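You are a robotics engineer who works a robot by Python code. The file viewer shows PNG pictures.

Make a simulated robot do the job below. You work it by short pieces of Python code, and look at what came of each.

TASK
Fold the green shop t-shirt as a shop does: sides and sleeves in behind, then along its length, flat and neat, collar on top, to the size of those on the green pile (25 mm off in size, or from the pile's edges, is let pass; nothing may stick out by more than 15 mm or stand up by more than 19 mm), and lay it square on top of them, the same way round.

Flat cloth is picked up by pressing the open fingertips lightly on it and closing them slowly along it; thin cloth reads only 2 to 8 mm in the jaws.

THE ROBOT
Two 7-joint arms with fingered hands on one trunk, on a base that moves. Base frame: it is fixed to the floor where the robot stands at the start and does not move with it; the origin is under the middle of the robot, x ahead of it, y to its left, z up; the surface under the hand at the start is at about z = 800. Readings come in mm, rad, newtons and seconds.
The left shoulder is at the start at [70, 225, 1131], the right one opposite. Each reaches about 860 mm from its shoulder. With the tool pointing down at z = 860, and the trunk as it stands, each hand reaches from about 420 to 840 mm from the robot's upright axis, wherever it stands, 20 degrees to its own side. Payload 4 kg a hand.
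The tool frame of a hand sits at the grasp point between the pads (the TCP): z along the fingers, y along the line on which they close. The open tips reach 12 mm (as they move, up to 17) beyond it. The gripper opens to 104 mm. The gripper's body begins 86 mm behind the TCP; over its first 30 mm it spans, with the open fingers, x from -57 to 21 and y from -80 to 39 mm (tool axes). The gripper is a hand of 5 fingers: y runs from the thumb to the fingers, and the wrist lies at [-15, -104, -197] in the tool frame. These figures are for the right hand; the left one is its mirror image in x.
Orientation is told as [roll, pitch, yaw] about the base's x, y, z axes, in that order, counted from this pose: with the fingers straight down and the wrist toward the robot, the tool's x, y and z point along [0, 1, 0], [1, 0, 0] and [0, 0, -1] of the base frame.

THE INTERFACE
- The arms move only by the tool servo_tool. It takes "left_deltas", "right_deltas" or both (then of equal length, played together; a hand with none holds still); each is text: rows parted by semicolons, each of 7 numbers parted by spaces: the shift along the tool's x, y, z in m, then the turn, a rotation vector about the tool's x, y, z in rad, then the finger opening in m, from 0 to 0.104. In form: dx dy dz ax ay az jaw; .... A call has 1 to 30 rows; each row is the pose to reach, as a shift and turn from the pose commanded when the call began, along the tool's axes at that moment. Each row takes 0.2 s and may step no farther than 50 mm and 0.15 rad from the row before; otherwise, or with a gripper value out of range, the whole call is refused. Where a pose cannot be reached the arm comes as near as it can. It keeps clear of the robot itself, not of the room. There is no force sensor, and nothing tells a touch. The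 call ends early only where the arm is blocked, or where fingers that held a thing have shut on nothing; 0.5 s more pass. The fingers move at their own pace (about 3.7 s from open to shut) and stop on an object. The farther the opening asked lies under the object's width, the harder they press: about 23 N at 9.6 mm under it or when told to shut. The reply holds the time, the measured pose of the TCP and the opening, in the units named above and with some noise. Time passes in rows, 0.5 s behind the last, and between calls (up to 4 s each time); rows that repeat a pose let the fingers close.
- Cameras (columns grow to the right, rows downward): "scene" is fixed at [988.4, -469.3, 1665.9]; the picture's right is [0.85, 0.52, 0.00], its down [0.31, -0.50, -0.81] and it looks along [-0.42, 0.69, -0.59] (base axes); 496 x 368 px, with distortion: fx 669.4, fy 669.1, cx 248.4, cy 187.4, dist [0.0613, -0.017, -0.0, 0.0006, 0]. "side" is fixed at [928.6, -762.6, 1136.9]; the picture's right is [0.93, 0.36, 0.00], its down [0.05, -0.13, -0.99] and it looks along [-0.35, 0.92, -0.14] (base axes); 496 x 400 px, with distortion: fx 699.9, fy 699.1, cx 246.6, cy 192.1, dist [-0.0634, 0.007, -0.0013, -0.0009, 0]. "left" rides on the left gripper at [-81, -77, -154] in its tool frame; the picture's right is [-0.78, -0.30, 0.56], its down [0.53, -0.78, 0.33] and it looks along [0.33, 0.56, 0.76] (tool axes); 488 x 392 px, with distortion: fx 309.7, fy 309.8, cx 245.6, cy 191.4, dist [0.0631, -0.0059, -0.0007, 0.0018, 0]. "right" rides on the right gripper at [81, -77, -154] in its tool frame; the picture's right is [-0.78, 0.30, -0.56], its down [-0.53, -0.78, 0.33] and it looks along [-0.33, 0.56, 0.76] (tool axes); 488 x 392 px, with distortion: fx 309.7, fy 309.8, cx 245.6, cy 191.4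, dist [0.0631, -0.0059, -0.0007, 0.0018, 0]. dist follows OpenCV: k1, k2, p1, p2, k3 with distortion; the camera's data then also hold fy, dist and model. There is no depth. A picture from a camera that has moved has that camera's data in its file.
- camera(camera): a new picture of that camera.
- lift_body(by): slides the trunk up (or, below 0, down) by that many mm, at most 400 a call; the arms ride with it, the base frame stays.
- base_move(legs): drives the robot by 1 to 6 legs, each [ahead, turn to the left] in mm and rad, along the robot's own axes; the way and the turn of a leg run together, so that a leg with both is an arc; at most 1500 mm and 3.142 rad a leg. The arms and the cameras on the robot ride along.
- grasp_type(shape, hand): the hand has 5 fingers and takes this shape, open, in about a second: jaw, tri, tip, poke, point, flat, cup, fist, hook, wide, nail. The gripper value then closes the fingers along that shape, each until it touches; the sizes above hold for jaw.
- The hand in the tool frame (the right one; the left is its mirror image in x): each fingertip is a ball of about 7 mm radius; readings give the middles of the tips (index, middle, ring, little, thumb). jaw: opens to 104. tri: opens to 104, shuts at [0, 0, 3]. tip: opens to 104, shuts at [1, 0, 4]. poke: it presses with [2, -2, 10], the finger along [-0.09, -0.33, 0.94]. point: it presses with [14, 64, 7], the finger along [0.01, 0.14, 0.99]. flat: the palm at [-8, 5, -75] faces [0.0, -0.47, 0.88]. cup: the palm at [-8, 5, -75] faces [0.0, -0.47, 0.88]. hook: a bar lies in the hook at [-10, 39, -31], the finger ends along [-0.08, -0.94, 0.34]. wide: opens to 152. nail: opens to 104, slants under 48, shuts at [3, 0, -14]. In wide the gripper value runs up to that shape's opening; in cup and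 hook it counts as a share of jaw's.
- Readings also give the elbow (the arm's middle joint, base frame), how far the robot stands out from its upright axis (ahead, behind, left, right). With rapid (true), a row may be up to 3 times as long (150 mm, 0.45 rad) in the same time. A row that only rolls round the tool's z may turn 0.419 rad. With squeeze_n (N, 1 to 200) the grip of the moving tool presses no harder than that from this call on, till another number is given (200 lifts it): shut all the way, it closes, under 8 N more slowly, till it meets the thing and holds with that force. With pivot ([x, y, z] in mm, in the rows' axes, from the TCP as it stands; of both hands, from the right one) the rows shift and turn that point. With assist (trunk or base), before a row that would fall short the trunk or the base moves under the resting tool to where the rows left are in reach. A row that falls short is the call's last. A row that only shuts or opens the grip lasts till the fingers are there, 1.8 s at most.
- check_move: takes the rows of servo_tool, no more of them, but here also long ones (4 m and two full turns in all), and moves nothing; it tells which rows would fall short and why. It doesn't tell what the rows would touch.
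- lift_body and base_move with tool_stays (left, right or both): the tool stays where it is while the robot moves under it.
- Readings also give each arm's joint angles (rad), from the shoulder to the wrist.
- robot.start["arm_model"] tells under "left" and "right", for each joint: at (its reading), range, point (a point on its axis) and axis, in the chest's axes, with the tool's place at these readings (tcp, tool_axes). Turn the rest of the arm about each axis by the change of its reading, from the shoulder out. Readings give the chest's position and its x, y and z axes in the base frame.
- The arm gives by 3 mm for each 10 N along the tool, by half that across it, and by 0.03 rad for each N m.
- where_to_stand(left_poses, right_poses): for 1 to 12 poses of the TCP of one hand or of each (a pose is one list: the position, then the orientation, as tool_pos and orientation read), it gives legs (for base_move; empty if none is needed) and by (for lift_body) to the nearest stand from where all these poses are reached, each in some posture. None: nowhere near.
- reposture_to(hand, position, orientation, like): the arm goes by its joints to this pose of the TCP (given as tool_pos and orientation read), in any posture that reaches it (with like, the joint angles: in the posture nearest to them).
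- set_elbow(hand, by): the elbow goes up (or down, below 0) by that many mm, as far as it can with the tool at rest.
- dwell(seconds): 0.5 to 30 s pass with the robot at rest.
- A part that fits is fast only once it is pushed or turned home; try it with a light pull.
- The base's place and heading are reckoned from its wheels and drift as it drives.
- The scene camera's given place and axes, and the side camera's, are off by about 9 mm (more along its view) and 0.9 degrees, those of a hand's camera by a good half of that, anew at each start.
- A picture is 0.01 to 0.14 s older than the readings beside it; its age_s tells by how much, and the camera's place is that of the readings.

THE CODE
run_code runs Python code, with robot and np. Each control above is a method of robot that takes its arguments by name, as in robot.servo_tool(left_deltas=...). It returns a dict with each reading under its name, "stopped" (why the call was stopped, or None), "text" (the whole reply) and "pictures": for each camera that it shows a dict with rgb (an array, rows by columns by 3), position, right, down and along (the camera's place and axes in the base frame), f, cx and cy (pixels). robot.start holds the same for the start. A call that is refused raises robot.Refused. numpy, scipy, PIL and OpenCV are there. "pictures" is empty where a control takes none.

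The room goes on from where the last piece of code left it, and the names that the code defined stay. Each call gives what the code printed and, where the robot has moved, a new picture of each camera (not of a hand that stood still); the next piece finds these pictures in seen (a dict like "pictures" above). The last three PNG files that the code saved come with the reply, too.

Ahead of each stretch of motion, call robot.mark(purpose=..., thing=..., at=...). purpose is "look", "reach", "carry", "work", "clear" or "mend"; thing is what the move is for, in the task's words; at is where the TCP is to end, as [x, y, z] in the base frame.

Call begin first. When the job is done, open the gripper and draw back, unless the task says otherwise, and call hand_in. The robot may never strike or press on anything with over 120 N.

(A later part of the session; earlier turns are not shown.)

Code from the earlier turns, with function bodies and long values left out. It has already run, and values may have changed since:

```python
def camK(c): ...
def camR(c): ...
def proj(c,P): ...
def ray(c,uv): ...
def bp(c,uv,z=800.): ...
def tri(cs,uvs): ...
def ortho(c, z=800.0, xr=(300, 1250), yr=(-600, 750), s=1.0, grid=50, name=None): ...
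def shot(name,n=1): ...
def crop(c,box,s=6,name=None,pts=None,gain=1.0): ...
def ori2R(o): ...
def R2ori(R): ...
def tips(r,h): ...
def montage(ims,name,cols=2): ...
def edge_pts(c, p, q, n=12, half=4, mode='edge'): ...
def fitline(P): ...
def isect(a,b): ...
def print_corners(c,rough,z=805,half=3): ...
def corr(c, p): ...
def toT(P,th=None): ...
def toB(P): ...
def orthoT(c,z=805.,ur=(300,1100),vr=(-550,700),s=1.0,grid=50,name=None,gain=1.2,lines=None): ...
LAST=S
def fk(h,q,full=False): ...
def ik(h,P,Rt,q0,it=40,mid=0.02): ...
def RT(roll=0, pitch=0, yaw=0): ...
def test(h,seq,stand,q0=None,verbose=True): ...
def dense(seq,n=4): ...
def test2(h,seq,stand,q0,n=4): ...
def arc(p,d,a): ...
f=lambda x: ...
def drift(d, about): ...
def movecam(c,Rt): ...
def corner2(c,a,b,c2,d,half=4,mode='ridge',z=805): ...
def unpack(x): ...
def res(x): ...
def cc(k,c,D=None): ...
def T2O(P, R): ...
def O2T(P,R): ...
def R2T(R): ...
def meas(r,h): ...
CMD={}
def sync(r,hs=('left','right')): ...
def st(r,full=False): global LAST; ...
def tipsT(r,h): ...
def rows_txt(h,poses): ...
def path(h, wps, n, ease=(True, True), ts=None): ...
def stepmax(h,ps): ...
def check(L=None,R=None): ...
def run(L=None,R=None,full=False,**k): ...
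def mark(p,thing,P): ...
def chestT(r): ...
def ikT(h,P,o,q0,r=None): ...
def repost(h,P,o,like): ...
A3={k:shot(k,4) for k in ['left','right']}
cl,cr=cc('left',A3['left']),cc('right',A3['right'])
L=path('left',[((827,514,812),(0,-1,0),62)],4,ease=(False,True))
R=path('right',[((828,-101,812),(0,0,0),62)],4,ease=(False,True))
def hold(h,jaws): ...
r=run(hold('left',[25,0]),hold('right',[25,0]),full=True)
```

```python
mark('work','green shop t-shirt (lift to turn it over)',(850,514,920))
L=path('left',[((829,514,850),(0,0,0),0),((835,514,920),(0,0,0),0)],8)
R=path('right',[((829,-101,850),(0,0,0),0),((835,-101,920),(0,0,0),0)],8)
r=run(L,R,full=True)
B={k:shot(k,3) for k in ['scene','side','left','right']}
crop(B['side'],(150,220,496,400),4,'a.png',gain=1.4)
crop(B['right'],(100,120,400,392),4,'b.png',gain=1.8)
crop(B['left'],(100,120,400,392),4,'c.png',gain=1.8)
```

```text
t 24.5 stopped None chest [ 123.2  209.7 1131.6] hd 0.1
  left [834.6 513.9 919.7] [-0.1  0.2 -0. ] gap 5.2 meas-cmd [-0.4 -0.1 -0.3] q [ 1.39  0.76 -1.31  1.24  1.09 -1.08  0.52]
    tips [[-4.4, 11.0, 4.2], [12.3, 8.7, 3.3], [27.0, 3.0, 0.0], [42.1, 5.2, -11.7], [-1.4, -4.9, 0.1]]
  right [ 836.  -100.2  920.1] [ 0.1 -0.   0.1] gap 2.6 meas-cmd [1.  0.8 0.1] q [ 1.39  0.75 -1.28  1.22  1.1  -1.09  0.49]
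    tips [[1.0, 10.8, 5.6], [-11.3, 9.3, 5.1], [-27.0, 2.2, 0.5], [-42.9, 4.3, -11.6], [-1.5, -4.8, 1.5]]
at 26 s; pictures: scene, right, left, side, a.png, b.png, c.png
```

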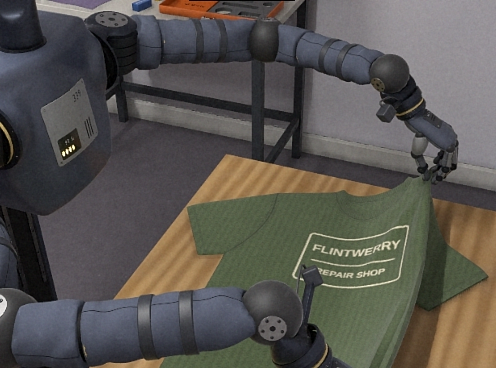

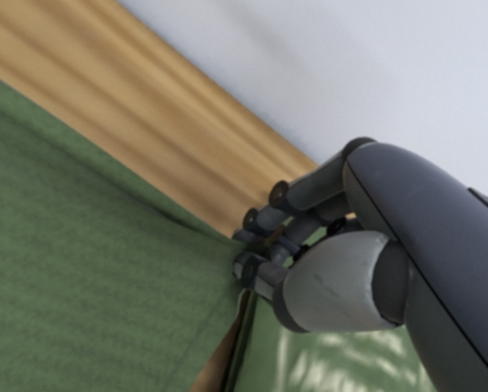

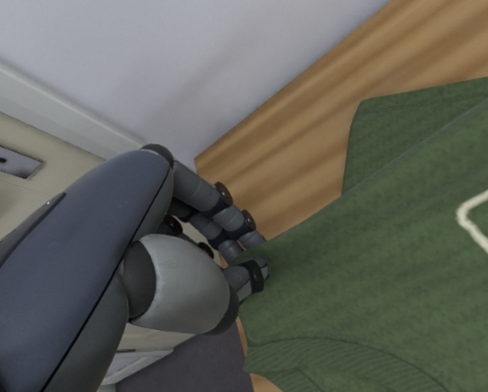

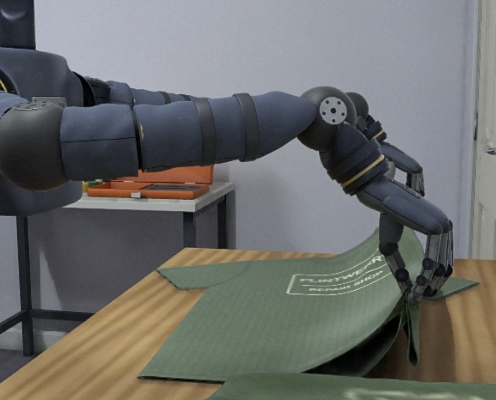

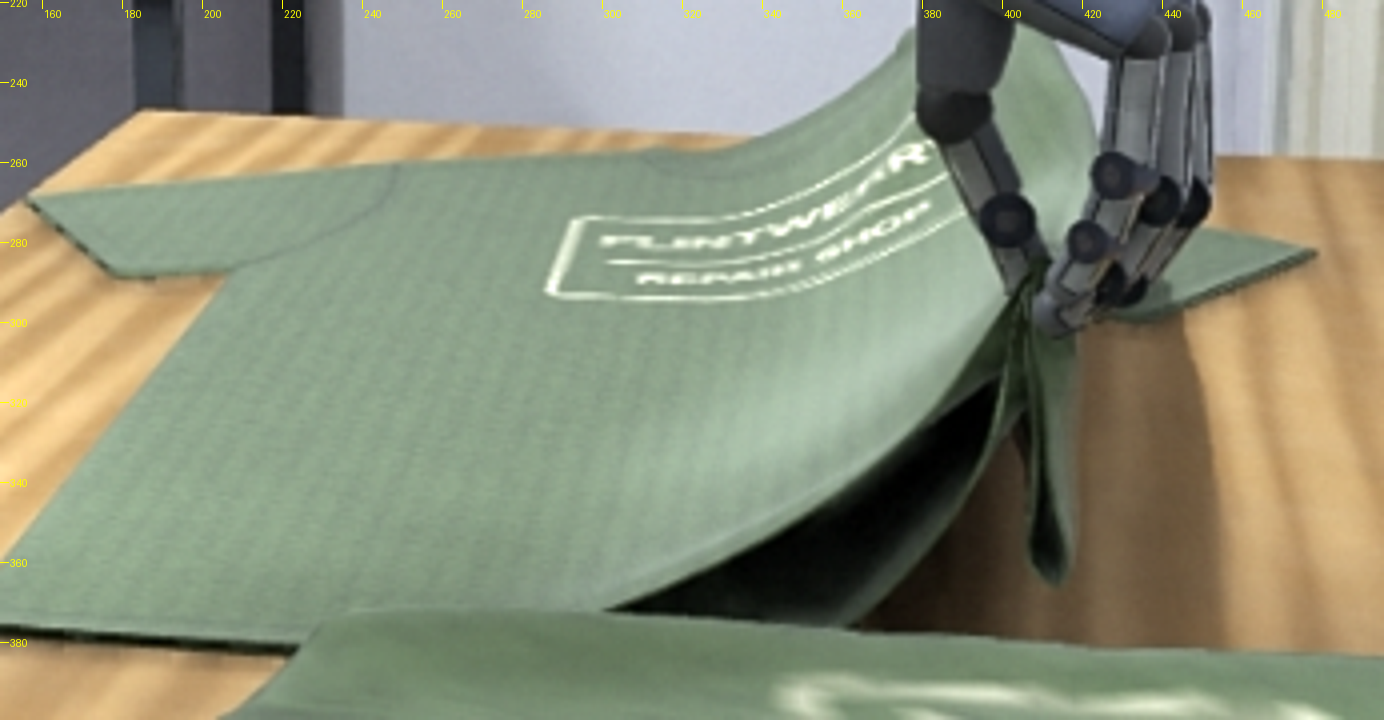

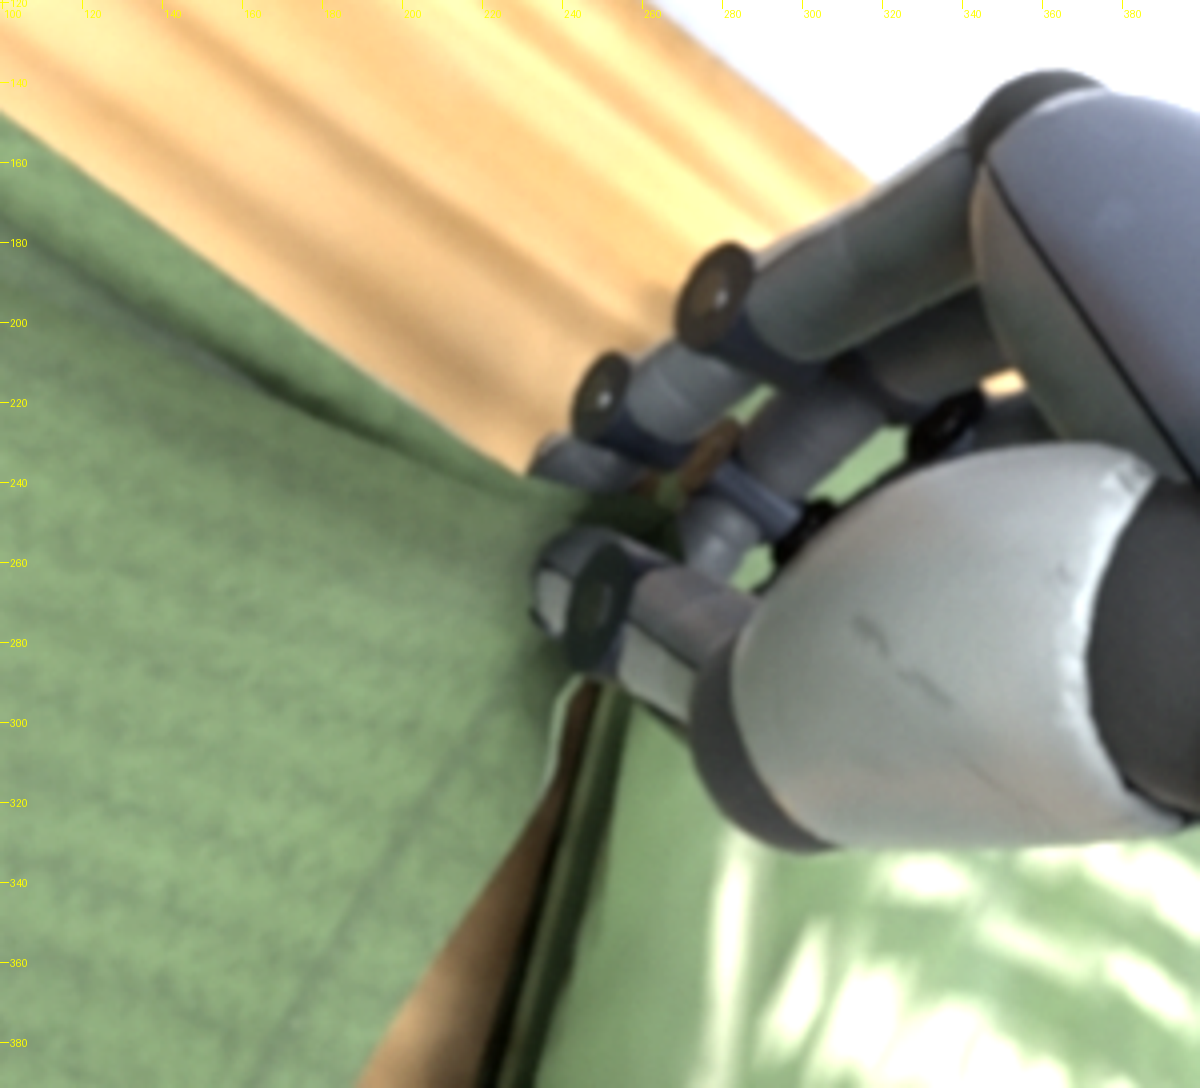

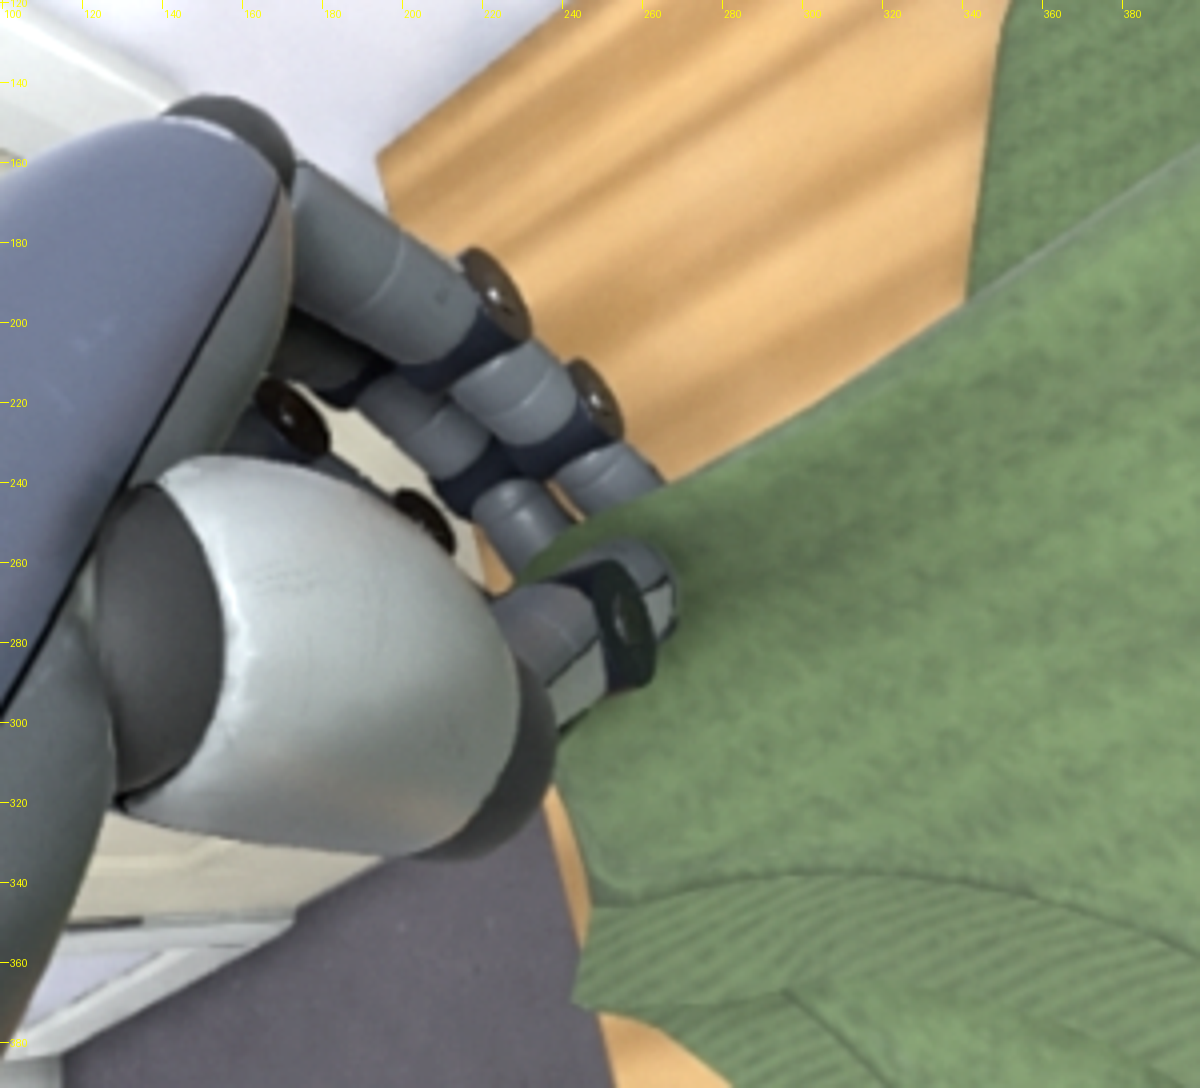

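```python
mark('work','green shop t-shirt (lift to turn it over)',(940,514,1345))
L=path('left',[((885,515,1000),(0,12,0),0),((940,515,1075),(0,24,0),0)],10)
R=path('right',[((885,-101,1000),(0,12,0),0),((940,-101,1075),(0,24,0),0)],10)
check(L,R)
```

```text
left 10 rows, max step 26.8 mm 0.060 rad
right 10 rows, max step 26.8 mm 0.060 rad
every row is in reach
left fingertips at the last pose, as now bent (base frame): [[857.0, 664.0, 1076.0], [853.0, 678.0, 1075.0], [843.0, 693.0, 1077.0], [838.0, 707.0, 1088.0], [840.0, 664.0, 1073.0]]
right fingertips at the last pose, as now bent (base frame): [[958.0, 71.0, 1074.0], [955.0, 49.0, 1074.0], [954.0, 34.0, 1074.0], [953.0, 18.0, 1087.0], [944.0, 63.0, 1072.0]]
at 26 s; pictures: scene, side
```

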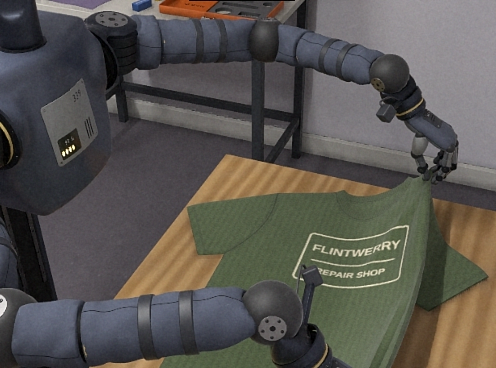

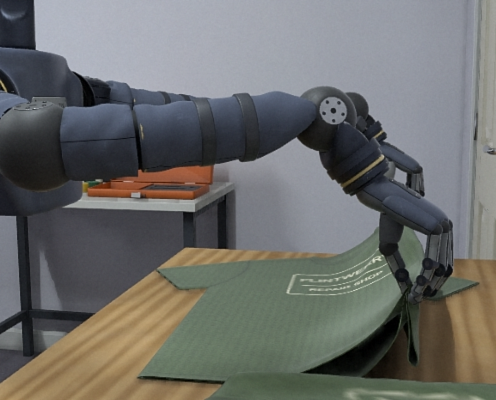

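```python
r=run(L,R)
def lift(by,**k):
    z0=LAST['chest position'][2]
    r=robot.lift_body(by=by,**k)
    for h in ('left','right'):
        if k.get('tool_stays') not in (h,'both'): CMD[h][0]=CMD[h][0]+[0,0,by]
    st(r); return r
r=lift(265)
B={k:shot(k,3) for k in ['scene','side','left','right']}
montage([crop(B['side'],(300,0,496,400),3,gain=1.3),crop(B['scene'],(280,0,496,368),3,gain=1.3)],'a.png')
montage([crop(B['left'],(0,0,488,392),2,gain=1.3),crop(B['right'],(0,0,488,392),2,gain=1.3)],'b.png')
```

```text
t 28.6 stopped None chest [ 123.1  209.6 1130. ] hd 0.1
  left [ 939.4  513.6 1074.7] [ 0.1 24.  -0.1] gap 1.9 meas-cmd [-0.6 -1.4 -0.3] q [ 1.56  0.62 -1.24  0.98  0.98 -0.84  0.44]
  right [ 940.6  -99.4 1074.4] [ 0.1 24.   0. ] gap 0.0 meas-cmd [ 0.6  1.6 -0.6] q [ 1.56  0.61 -1.22  0.96  0.98 -0.84  0.41]
t 32.4 stopped None chest [ 123.8  209.6 1397.4] hd 0.1
  left [ 940.4  514.7 1338.4] [ 0.1 24.  -0.1] gap 1.9 meas-cmd [ 0.4 -0.3 -1.6] q [ 1.57  0.62 -1.26  0.98  0.99 -0.83  0.45]
  right [ 941.1  -99.2 1338. ] [ 0.1 24.   0.1] gap 0.0 meas-cmd [ 1.1  1.8 -2. ] q [ 1.55  0.61 -1.23  0.96  0.99 -0.83  0.42]
at 33 s; pictures: scene, right, left, side, a.png, b.png
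```

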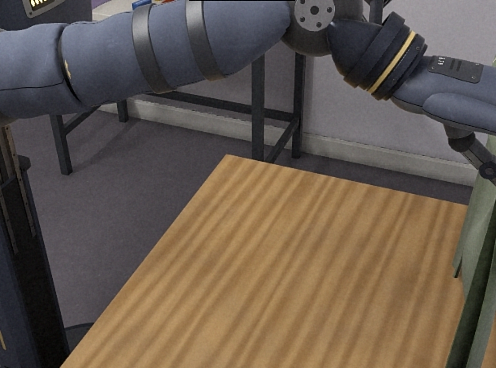

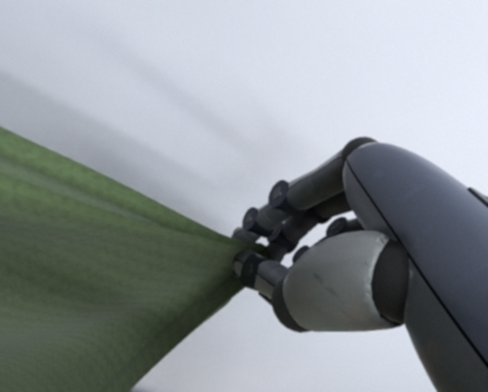

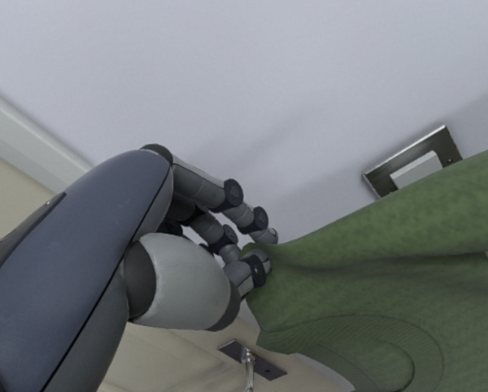

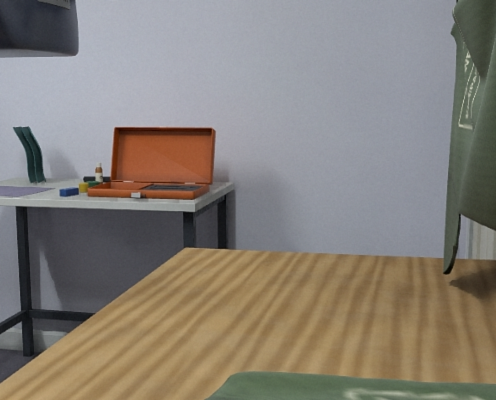

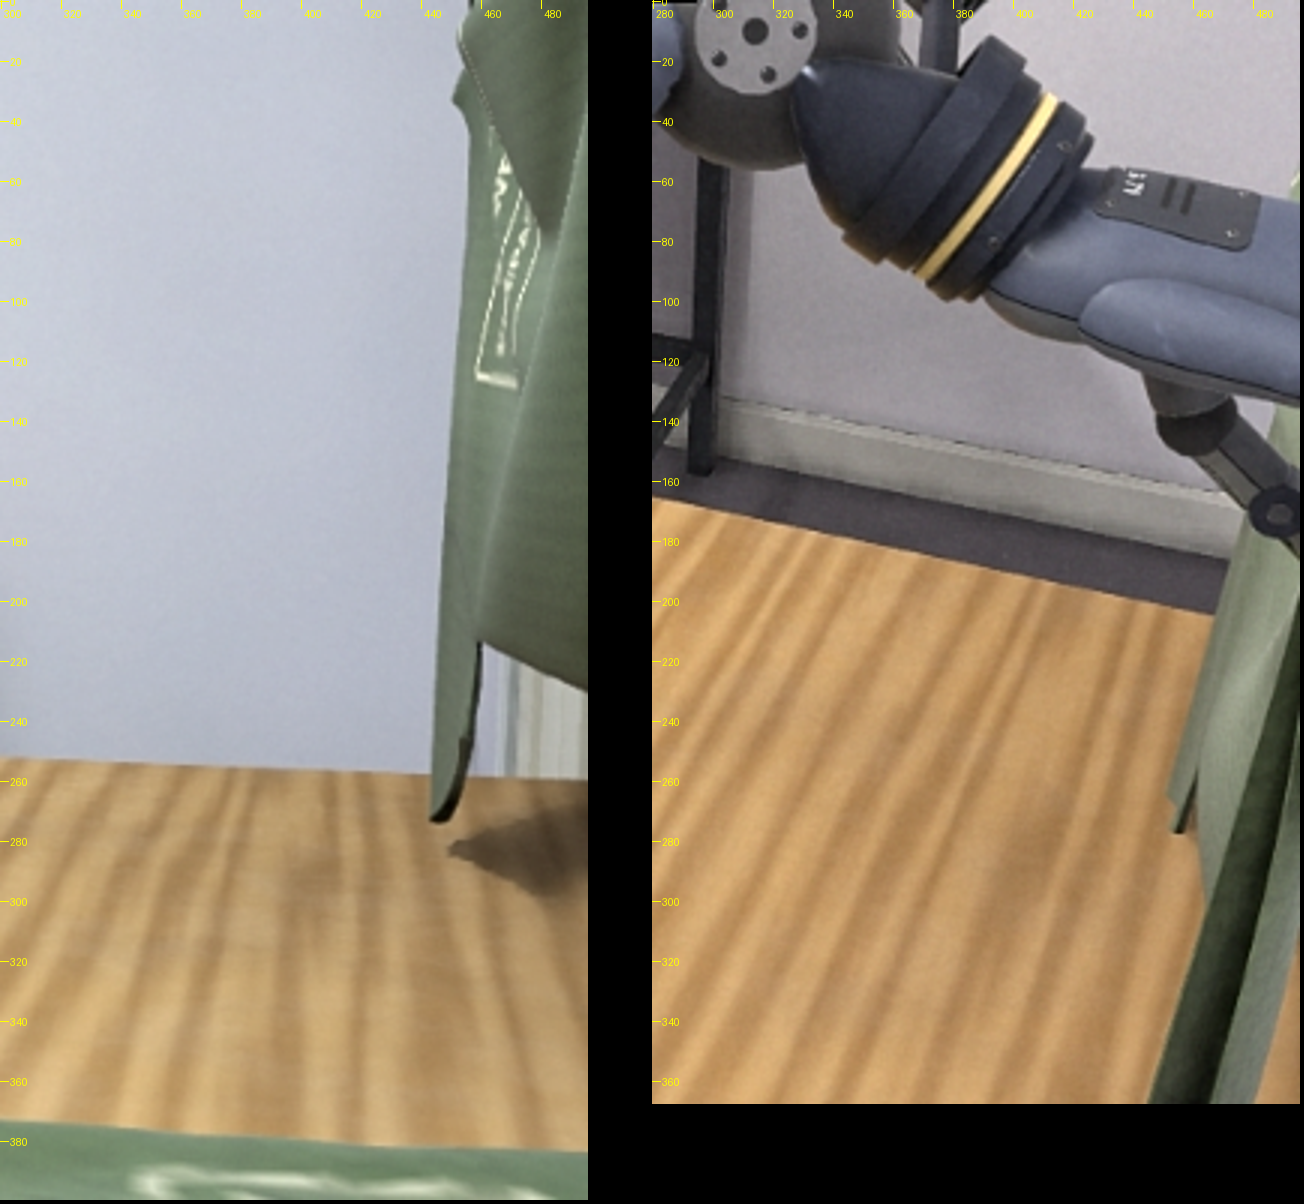

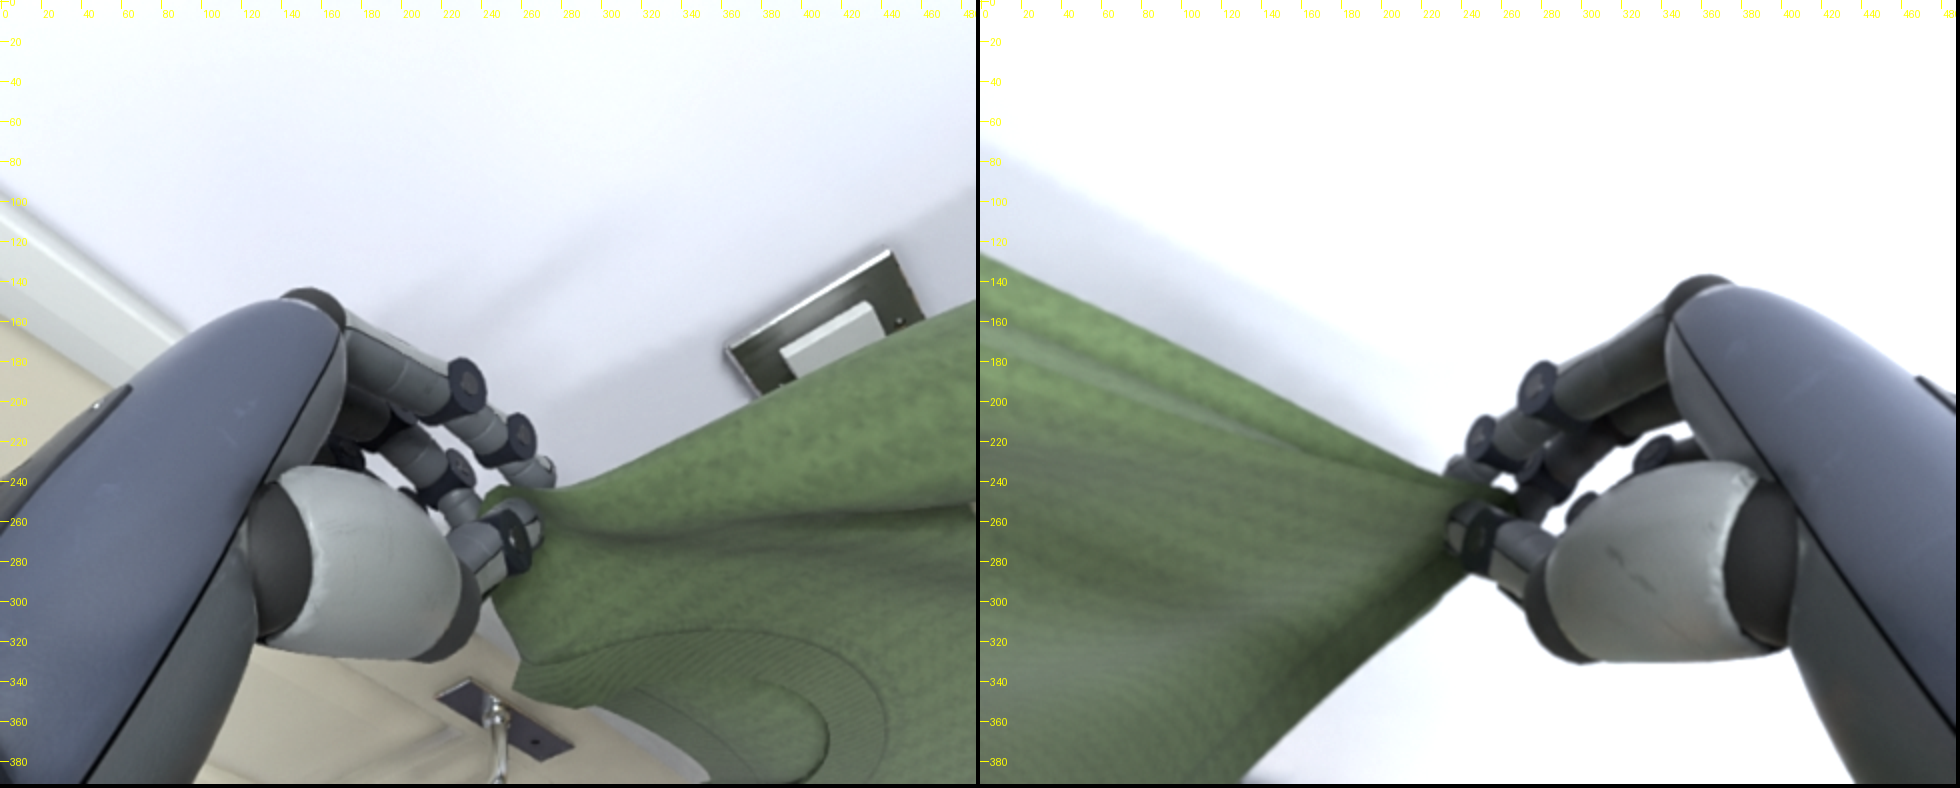

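```python
def lay(v): return [((905,v,1314),(0,23,0),0),((800,v,1212),(0,20,0),0),((650,v,1064),(0,15,0),0),((500,v,915),(0,10,0),0),((395,v,818),(0,10,0),0)]
check(path('left',lay(515),28),path('right',lay(-101),28))
```

```text
left 28 rows, max step 32.0 mm 0.016 rad
right 28 rows, max step 32.0 mm 0.016 rad
every row is in reach
left fingertips at the last pose, as now bent (base frame): [[319.0, 567.0, 815.0], [312.0, 589.0, 815.0], [305.0, 604.0, 818.0], [303.0, 620.0, 830.0], [306.0, 572.0, 817.0]]
right fingertips at the last pose, as now bent (base frame): [[419.0, -23.0, 815.0], [417.0, -43.0, 817.0], [415.0, -60.0, 818.0], [417.0, -76.0, 831.0], [406.0, -30.0, 817.0]]
at 33 s; pictures: scene, side
```

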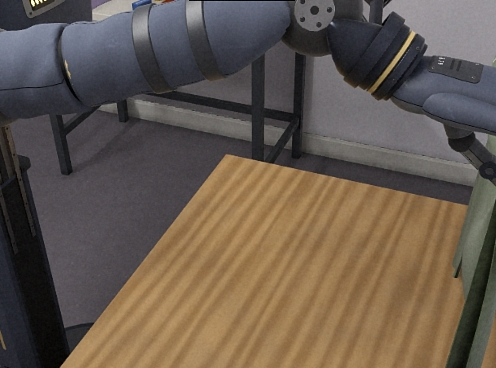

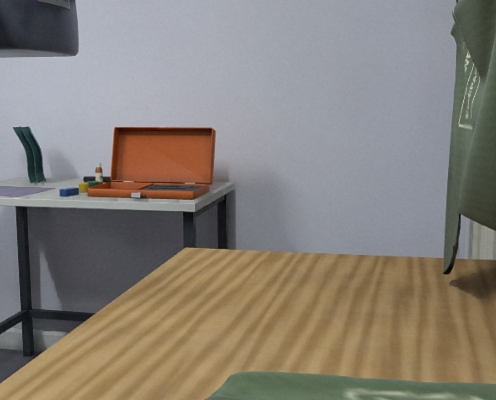

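```python
mark('work','green shop t-shirt (lay it face down, first side folded in)',(395,515,818))
def lay1(v): return [((905,v,1314),(0,23,0),0),((800,v,1212),(0,20,0),0),((665,v,1080),(0,15,0),0)]
r=run(path('left',lay1(515),17),path('right',lay1(-101),17))
B={k:shot(k,3) for k in ['scene','side']}
crop(B['side'],(200,30,496,400),3,'a.png',gain=1.3); crop(B['scene'],(200,0,496,368),3,'b.png',gain=1.3)
```

```text
t 37.1 stopped None chest [ 123.2  209.6 1396.2] hd 0.1
  left [ 664.9  514.8 1079.7] [ 0.4 15.1 -0.1] gap 1.9 meas-cmd [-0.1 -0.2 -0.3] q [ 0.93  1.24 -1.35  2.05  0.31 -0.86  1.28]
  right [ 665.3 -101.5 1079.8] [-0.4 14.8  0.2] gap 0.0 meas-cmd [ 0.3 -0.5 -0.2] q [ 0.9   1.23 -1.3   2.04  0.34 -0.84  1.24]
at 38 s; pictures: scene, right, left, side, a.png, b.png
```

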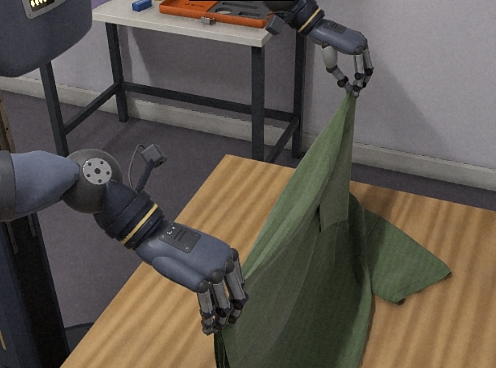

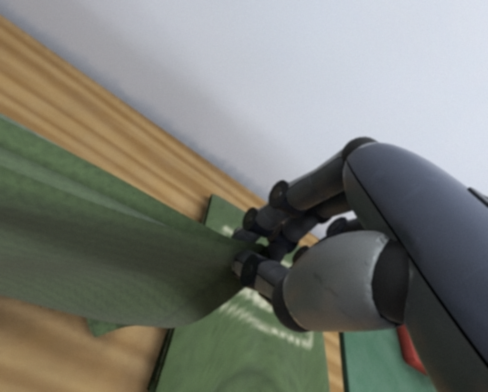

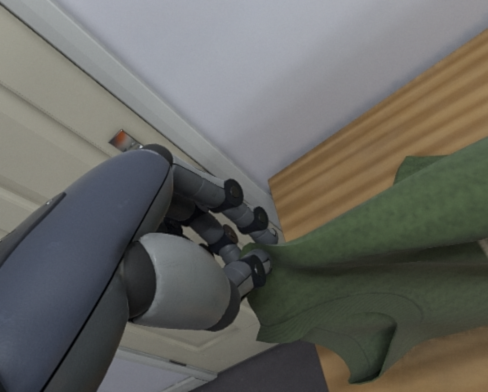

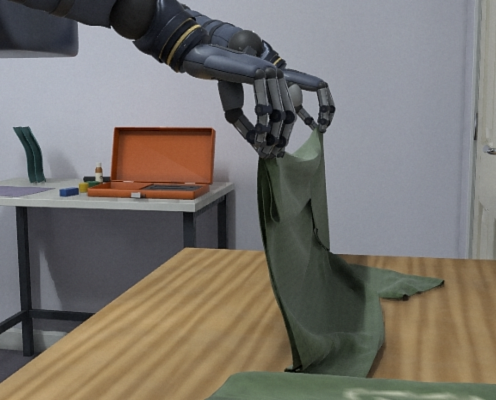

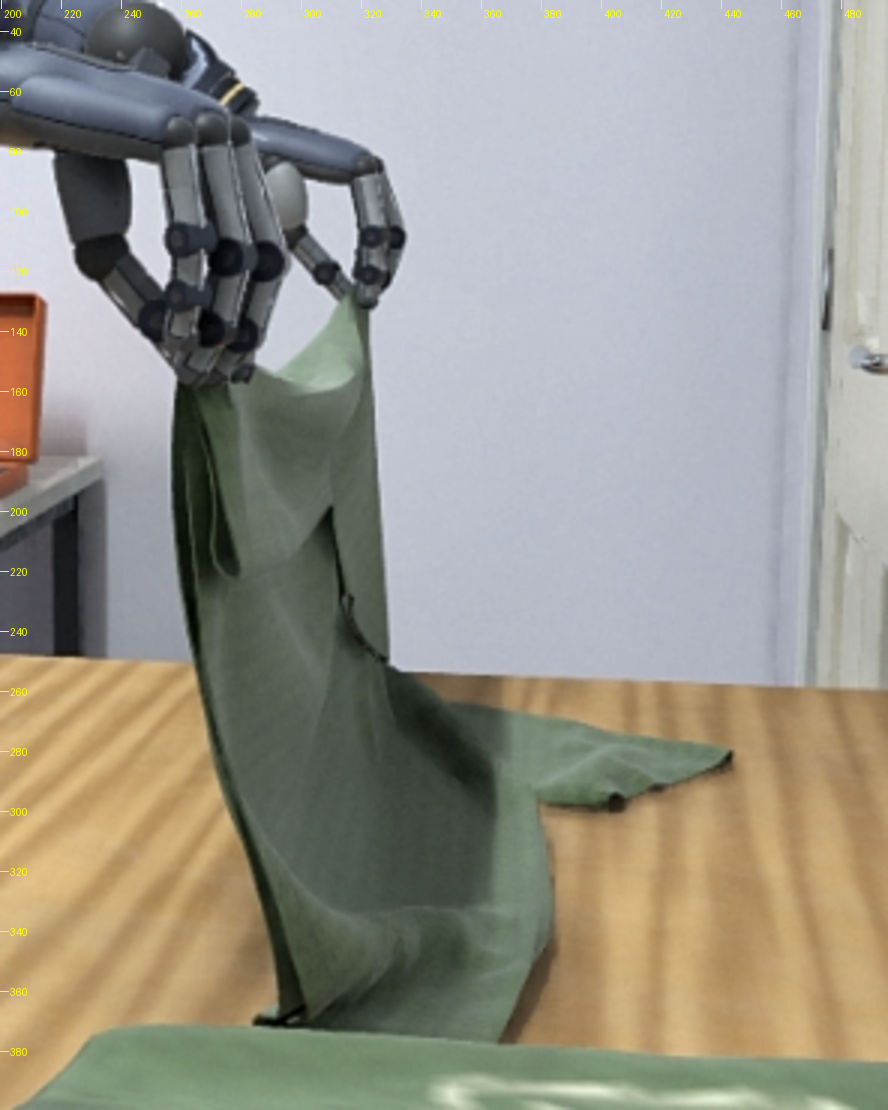

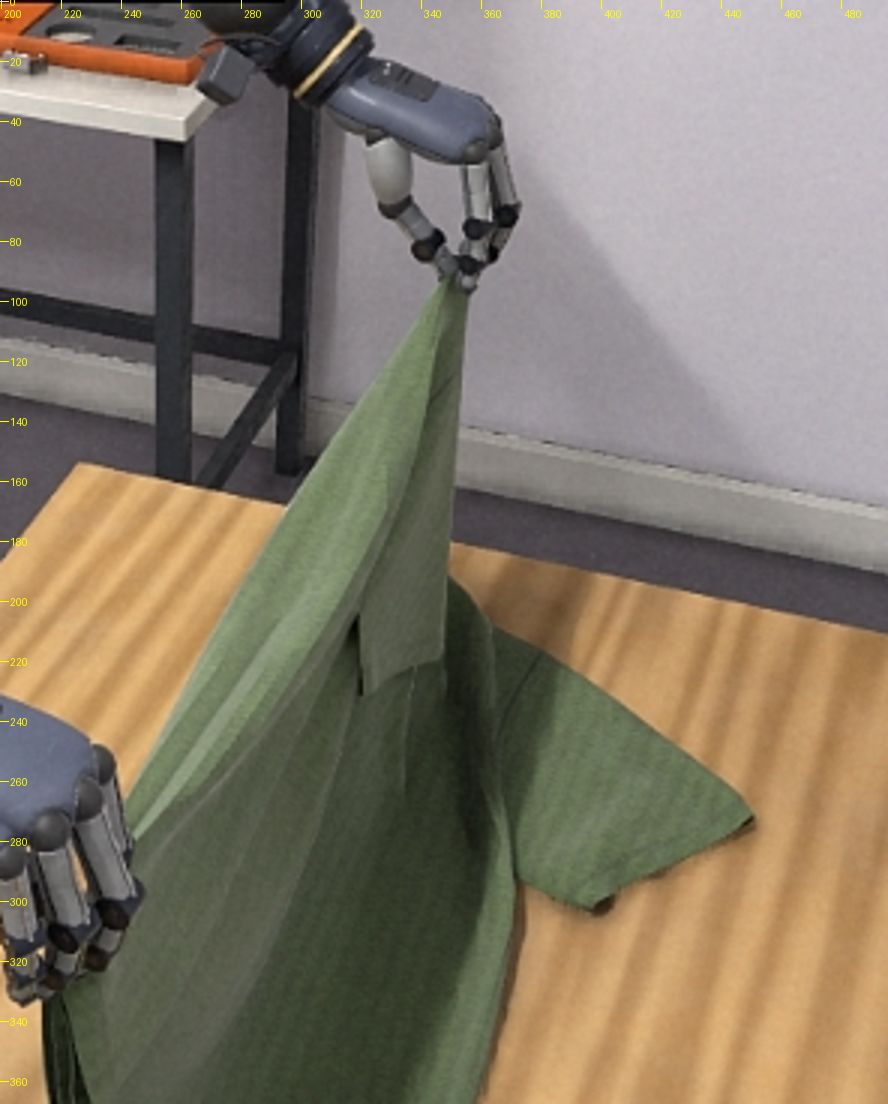

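```python
B.update({k:shot(k,3) for k in ['left','right']})
C={k:cc(k,B[k]) for k in B}
crop(B['right'],(0,200,260,392),5,'a.png',gain=1.6); crop(B['side'],(260,300,400,390),9,'b.png',gain=1.7)
crop(B['left'],(230,130,488,392),4,'c.png',gain=1.6)
print(toT(bp(C['right'],[(100,337),(85,320),(128,326)],804)).round())
print('side',toT(bp(C['side'],[(444,283),(405,299),(379,297),(383,335),(366,376)],804)).round())
print('scene',toT(bp(C['scene'],[(451,273),(399,303),(371,292),(358,366)],804)).round())
def onv(c,uv,v):
    d=toT(ray(c,uv)); o=toT(c['position']); return o+d*((v-o[1])/d[:,1])[:,None]
print(onv(C['side'],[(284,370),(297,365),(275,218),(278,221)],-110).round())
print('sag',onv(C['side'],[(302,159)],200).round())
```

```text
[[ 688.  -98.  804.]
 [ 698.  -74.  804.]
 [ 710. -122.  804.]]
side [[913. 387. 804.]
 [840. 268. 804.]
 [797. 273. 804.]
 [805.  76. 804.]
 [785. -80. 804.]]
scene [[913. 384. 804.]
 [838. 271. 804.]
 [786. 280. 804.]
 [804. 108. 804.]]
[[ 689. -110.  816.]
 [ 704. -110.  824.]
 [ 677. -110. 1000.]
 [ 680. -110.  997.]]
sag [[ 671.  200. 1043.]]
at 38 s; pictures: a.png, b.png, c.png
```

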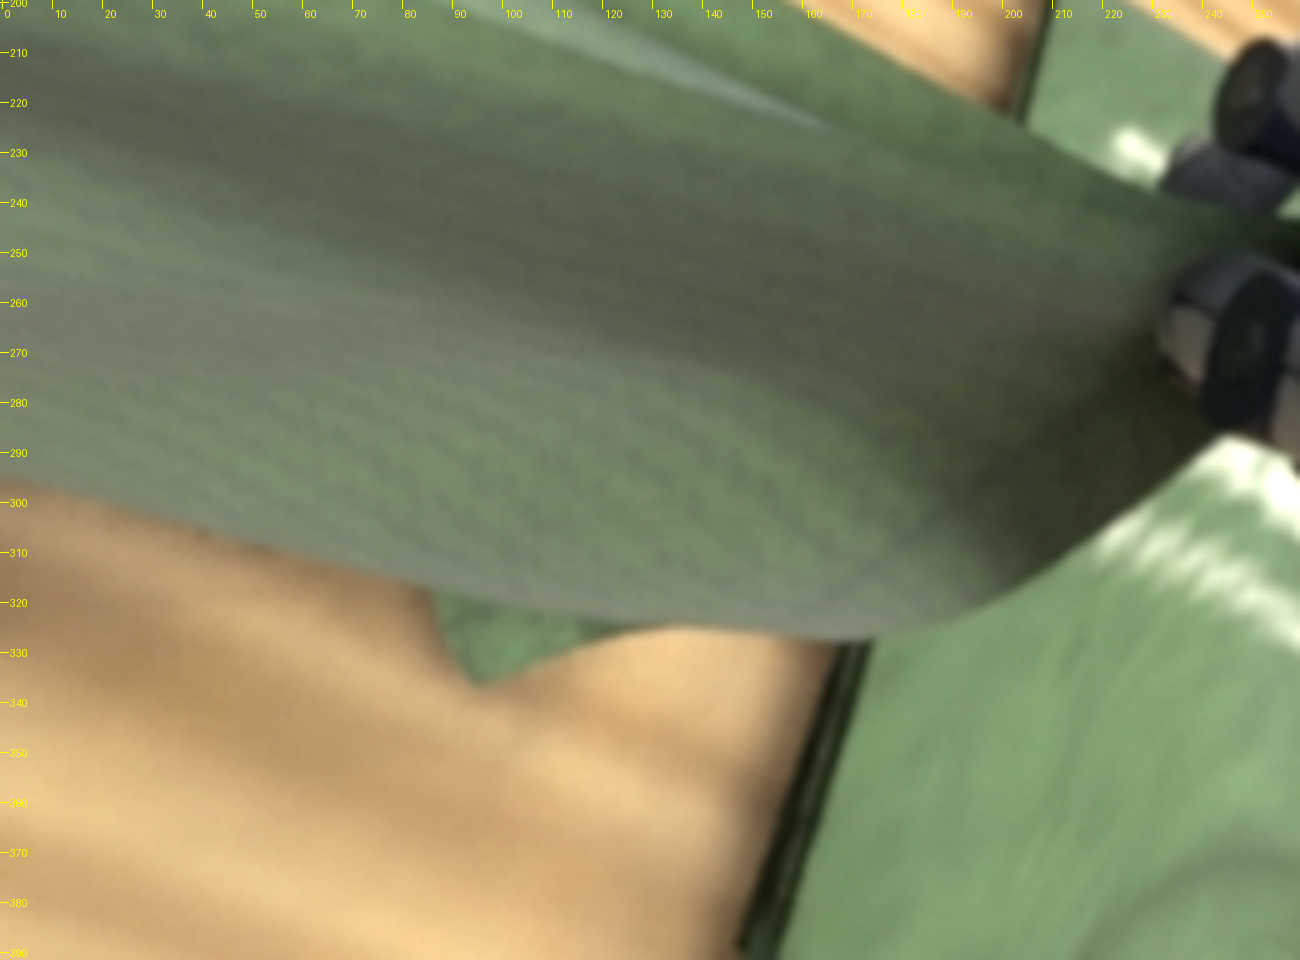

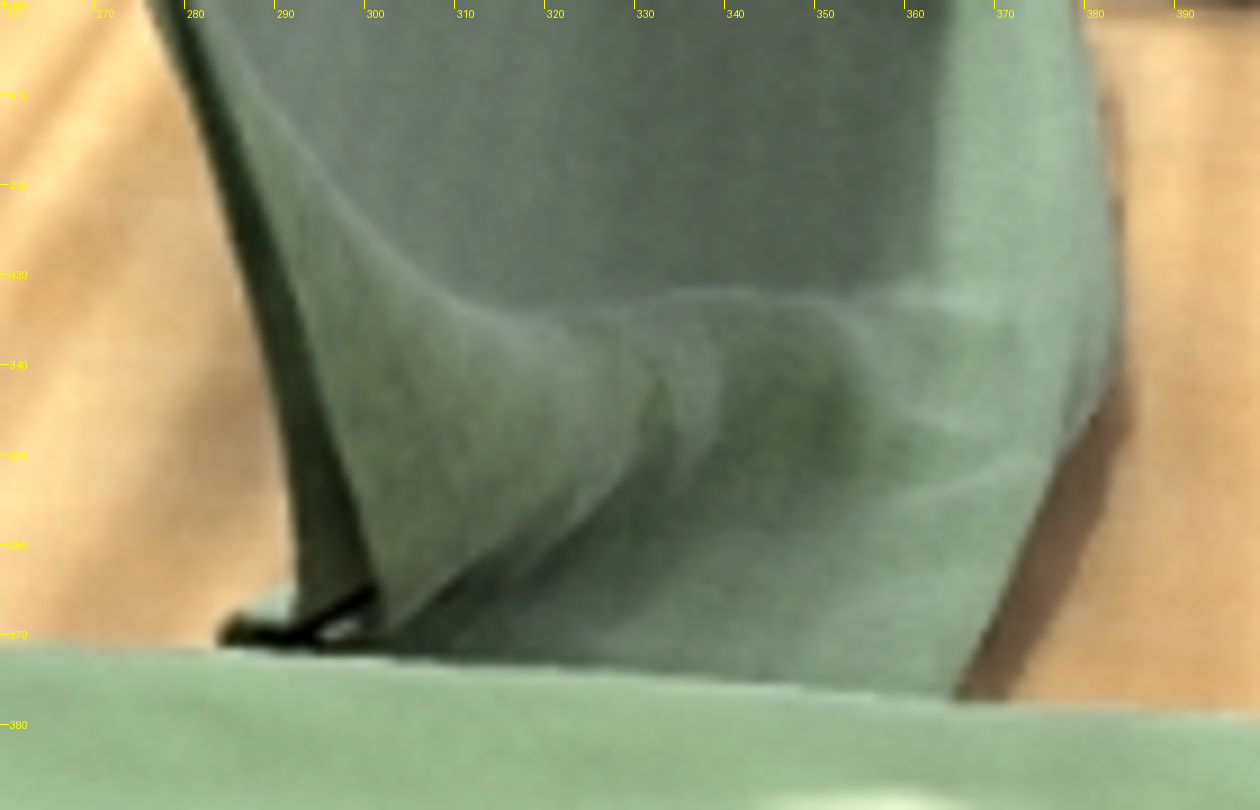

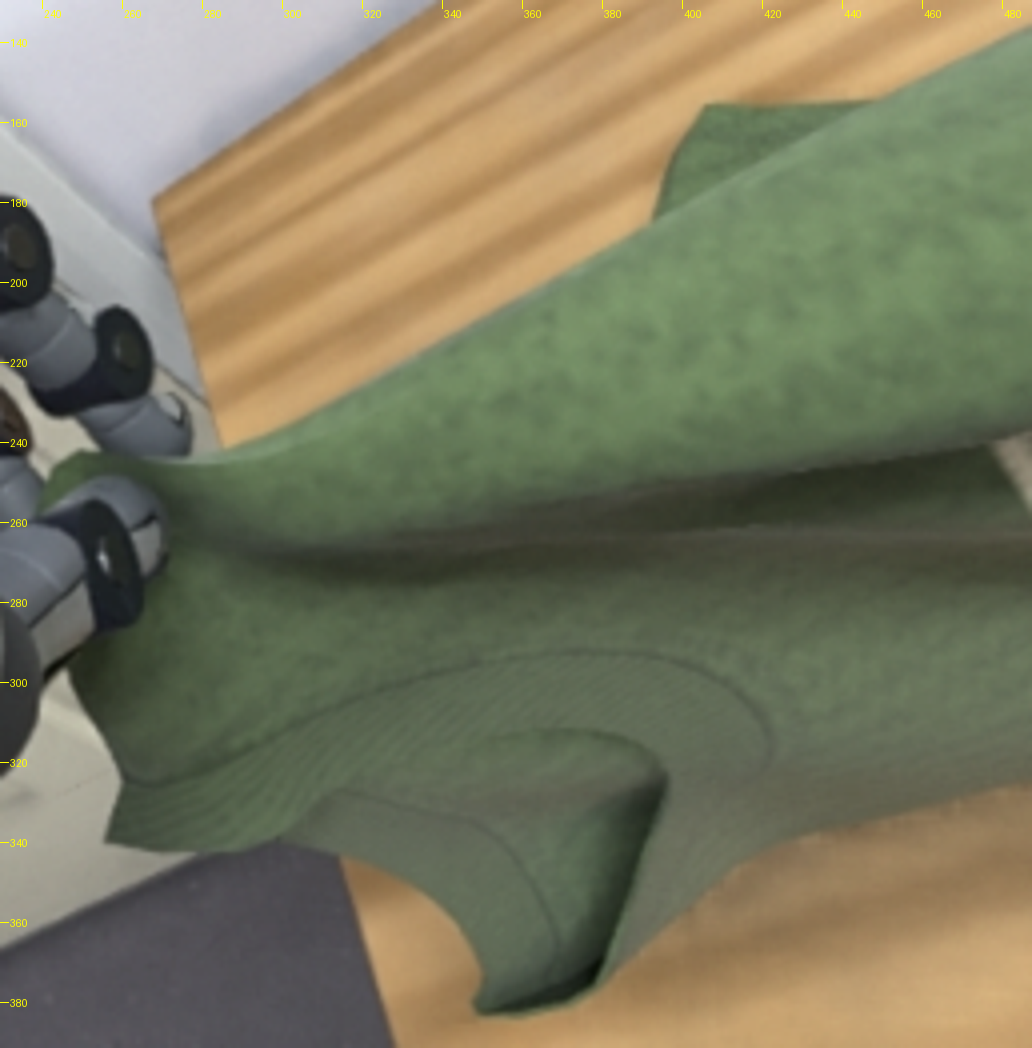

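```python
for z in (860,880,900,920): print(z,toT(bp(C['left'],[(349,381),(395,322),(378,375)],z)).round().tolist())
for z in (1000,1020,1040): print(z,toT(bp(C['left'],[(256,339)],z)).round().tolist())
def lay2(v,dv): return [((580,v+dv*.4,995),(0,12,0),0),((500,v+dv*.8,918),(0,10,0),0),((455,v+dv,875),(0,10,0),0)]
```

```text
860 [[652.0, 564.0, 860.0], [686.0, 497.0, 860.0], [649.0, 534.0, 860.0]]
880 [[647.0, 557.0, 880.0], [679.0, 493.0, 880.0], [644.0, 528.0, 880.0]]
900 [[641.0, 549.0, 900.0], [671.0, 489.0, 900.0], [638.0, 523.0, 900.0]]
920 [[636.0, 542.0, 920.0], [664.0, 485.0, 920.0], [633.0, 517.0, 920.0]]
1000 [[661.0, 574.0, 1000.0]]
1020 [[651.0, 561.0, 1020.0]]
1040 [[641.0, 547.0, 1040.0]]
at 38 s; pictures: none, as the robot has not moved
```

```python
def lay2(v,dv): return [((580,v+dv*.4,997),(0,12,0),0),((500,v+dv*.8,920),(0,10,0),0),((435,v+dv,856),(0,12,0),0),((398,v+dv,822),(0,15,0),0)]
r=run(path('left',lay2(515,4),20),path('right',lay2(-101,-2),20),full=True)
B={k:shot(k,3) for k in ['scene','side','left','right']}; C={k:cc(k,B[k]) for k in B}
crop(B['side'],(0,200,496,400),3,'a.png',gain=1.3); orthoT(C['scene'],808,(320,980),(-180,640),1.6,name='b.png')
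```

```text
t 42.6 stopped None chest [ 122.9  209.6 1397.1] hd 0.1
  left [398.4 519.8 821.1] [-0.  14.9  0. ] gap 1.9 meas-cmd [ 0.4  0.8 -0.9] q [ 0.16  1.1  -1.61  1.81 -0.98 -1.01  2.27]
    tips [[-12.5, 8.5, 3.6], [12.0, 4.3, 3.1], [27.4, 2.2, 0.3], [42.1, 4.4, -12.4], [-4.4, -2.3, -0.2]]
  right [ 397.1 -104.3  822.5] [ 0.2 14.8 -0. ] gap 0.0 meas-cmd [-0.9 -1.3  0.5] q [ 0.11  1.11 -1.55  1.81 -1.   -0.98  2.26]
    tips [[9.3, 10.3, 5.7], [-11.2, 4.9, 3.2], [-27.0, 0.0, 1.1], [-43.4, 1.9, -11.9], [3.2, -4.0, 0.8]]
at 43 s; pictures: scene, right, left, side, a.png, b.png
```

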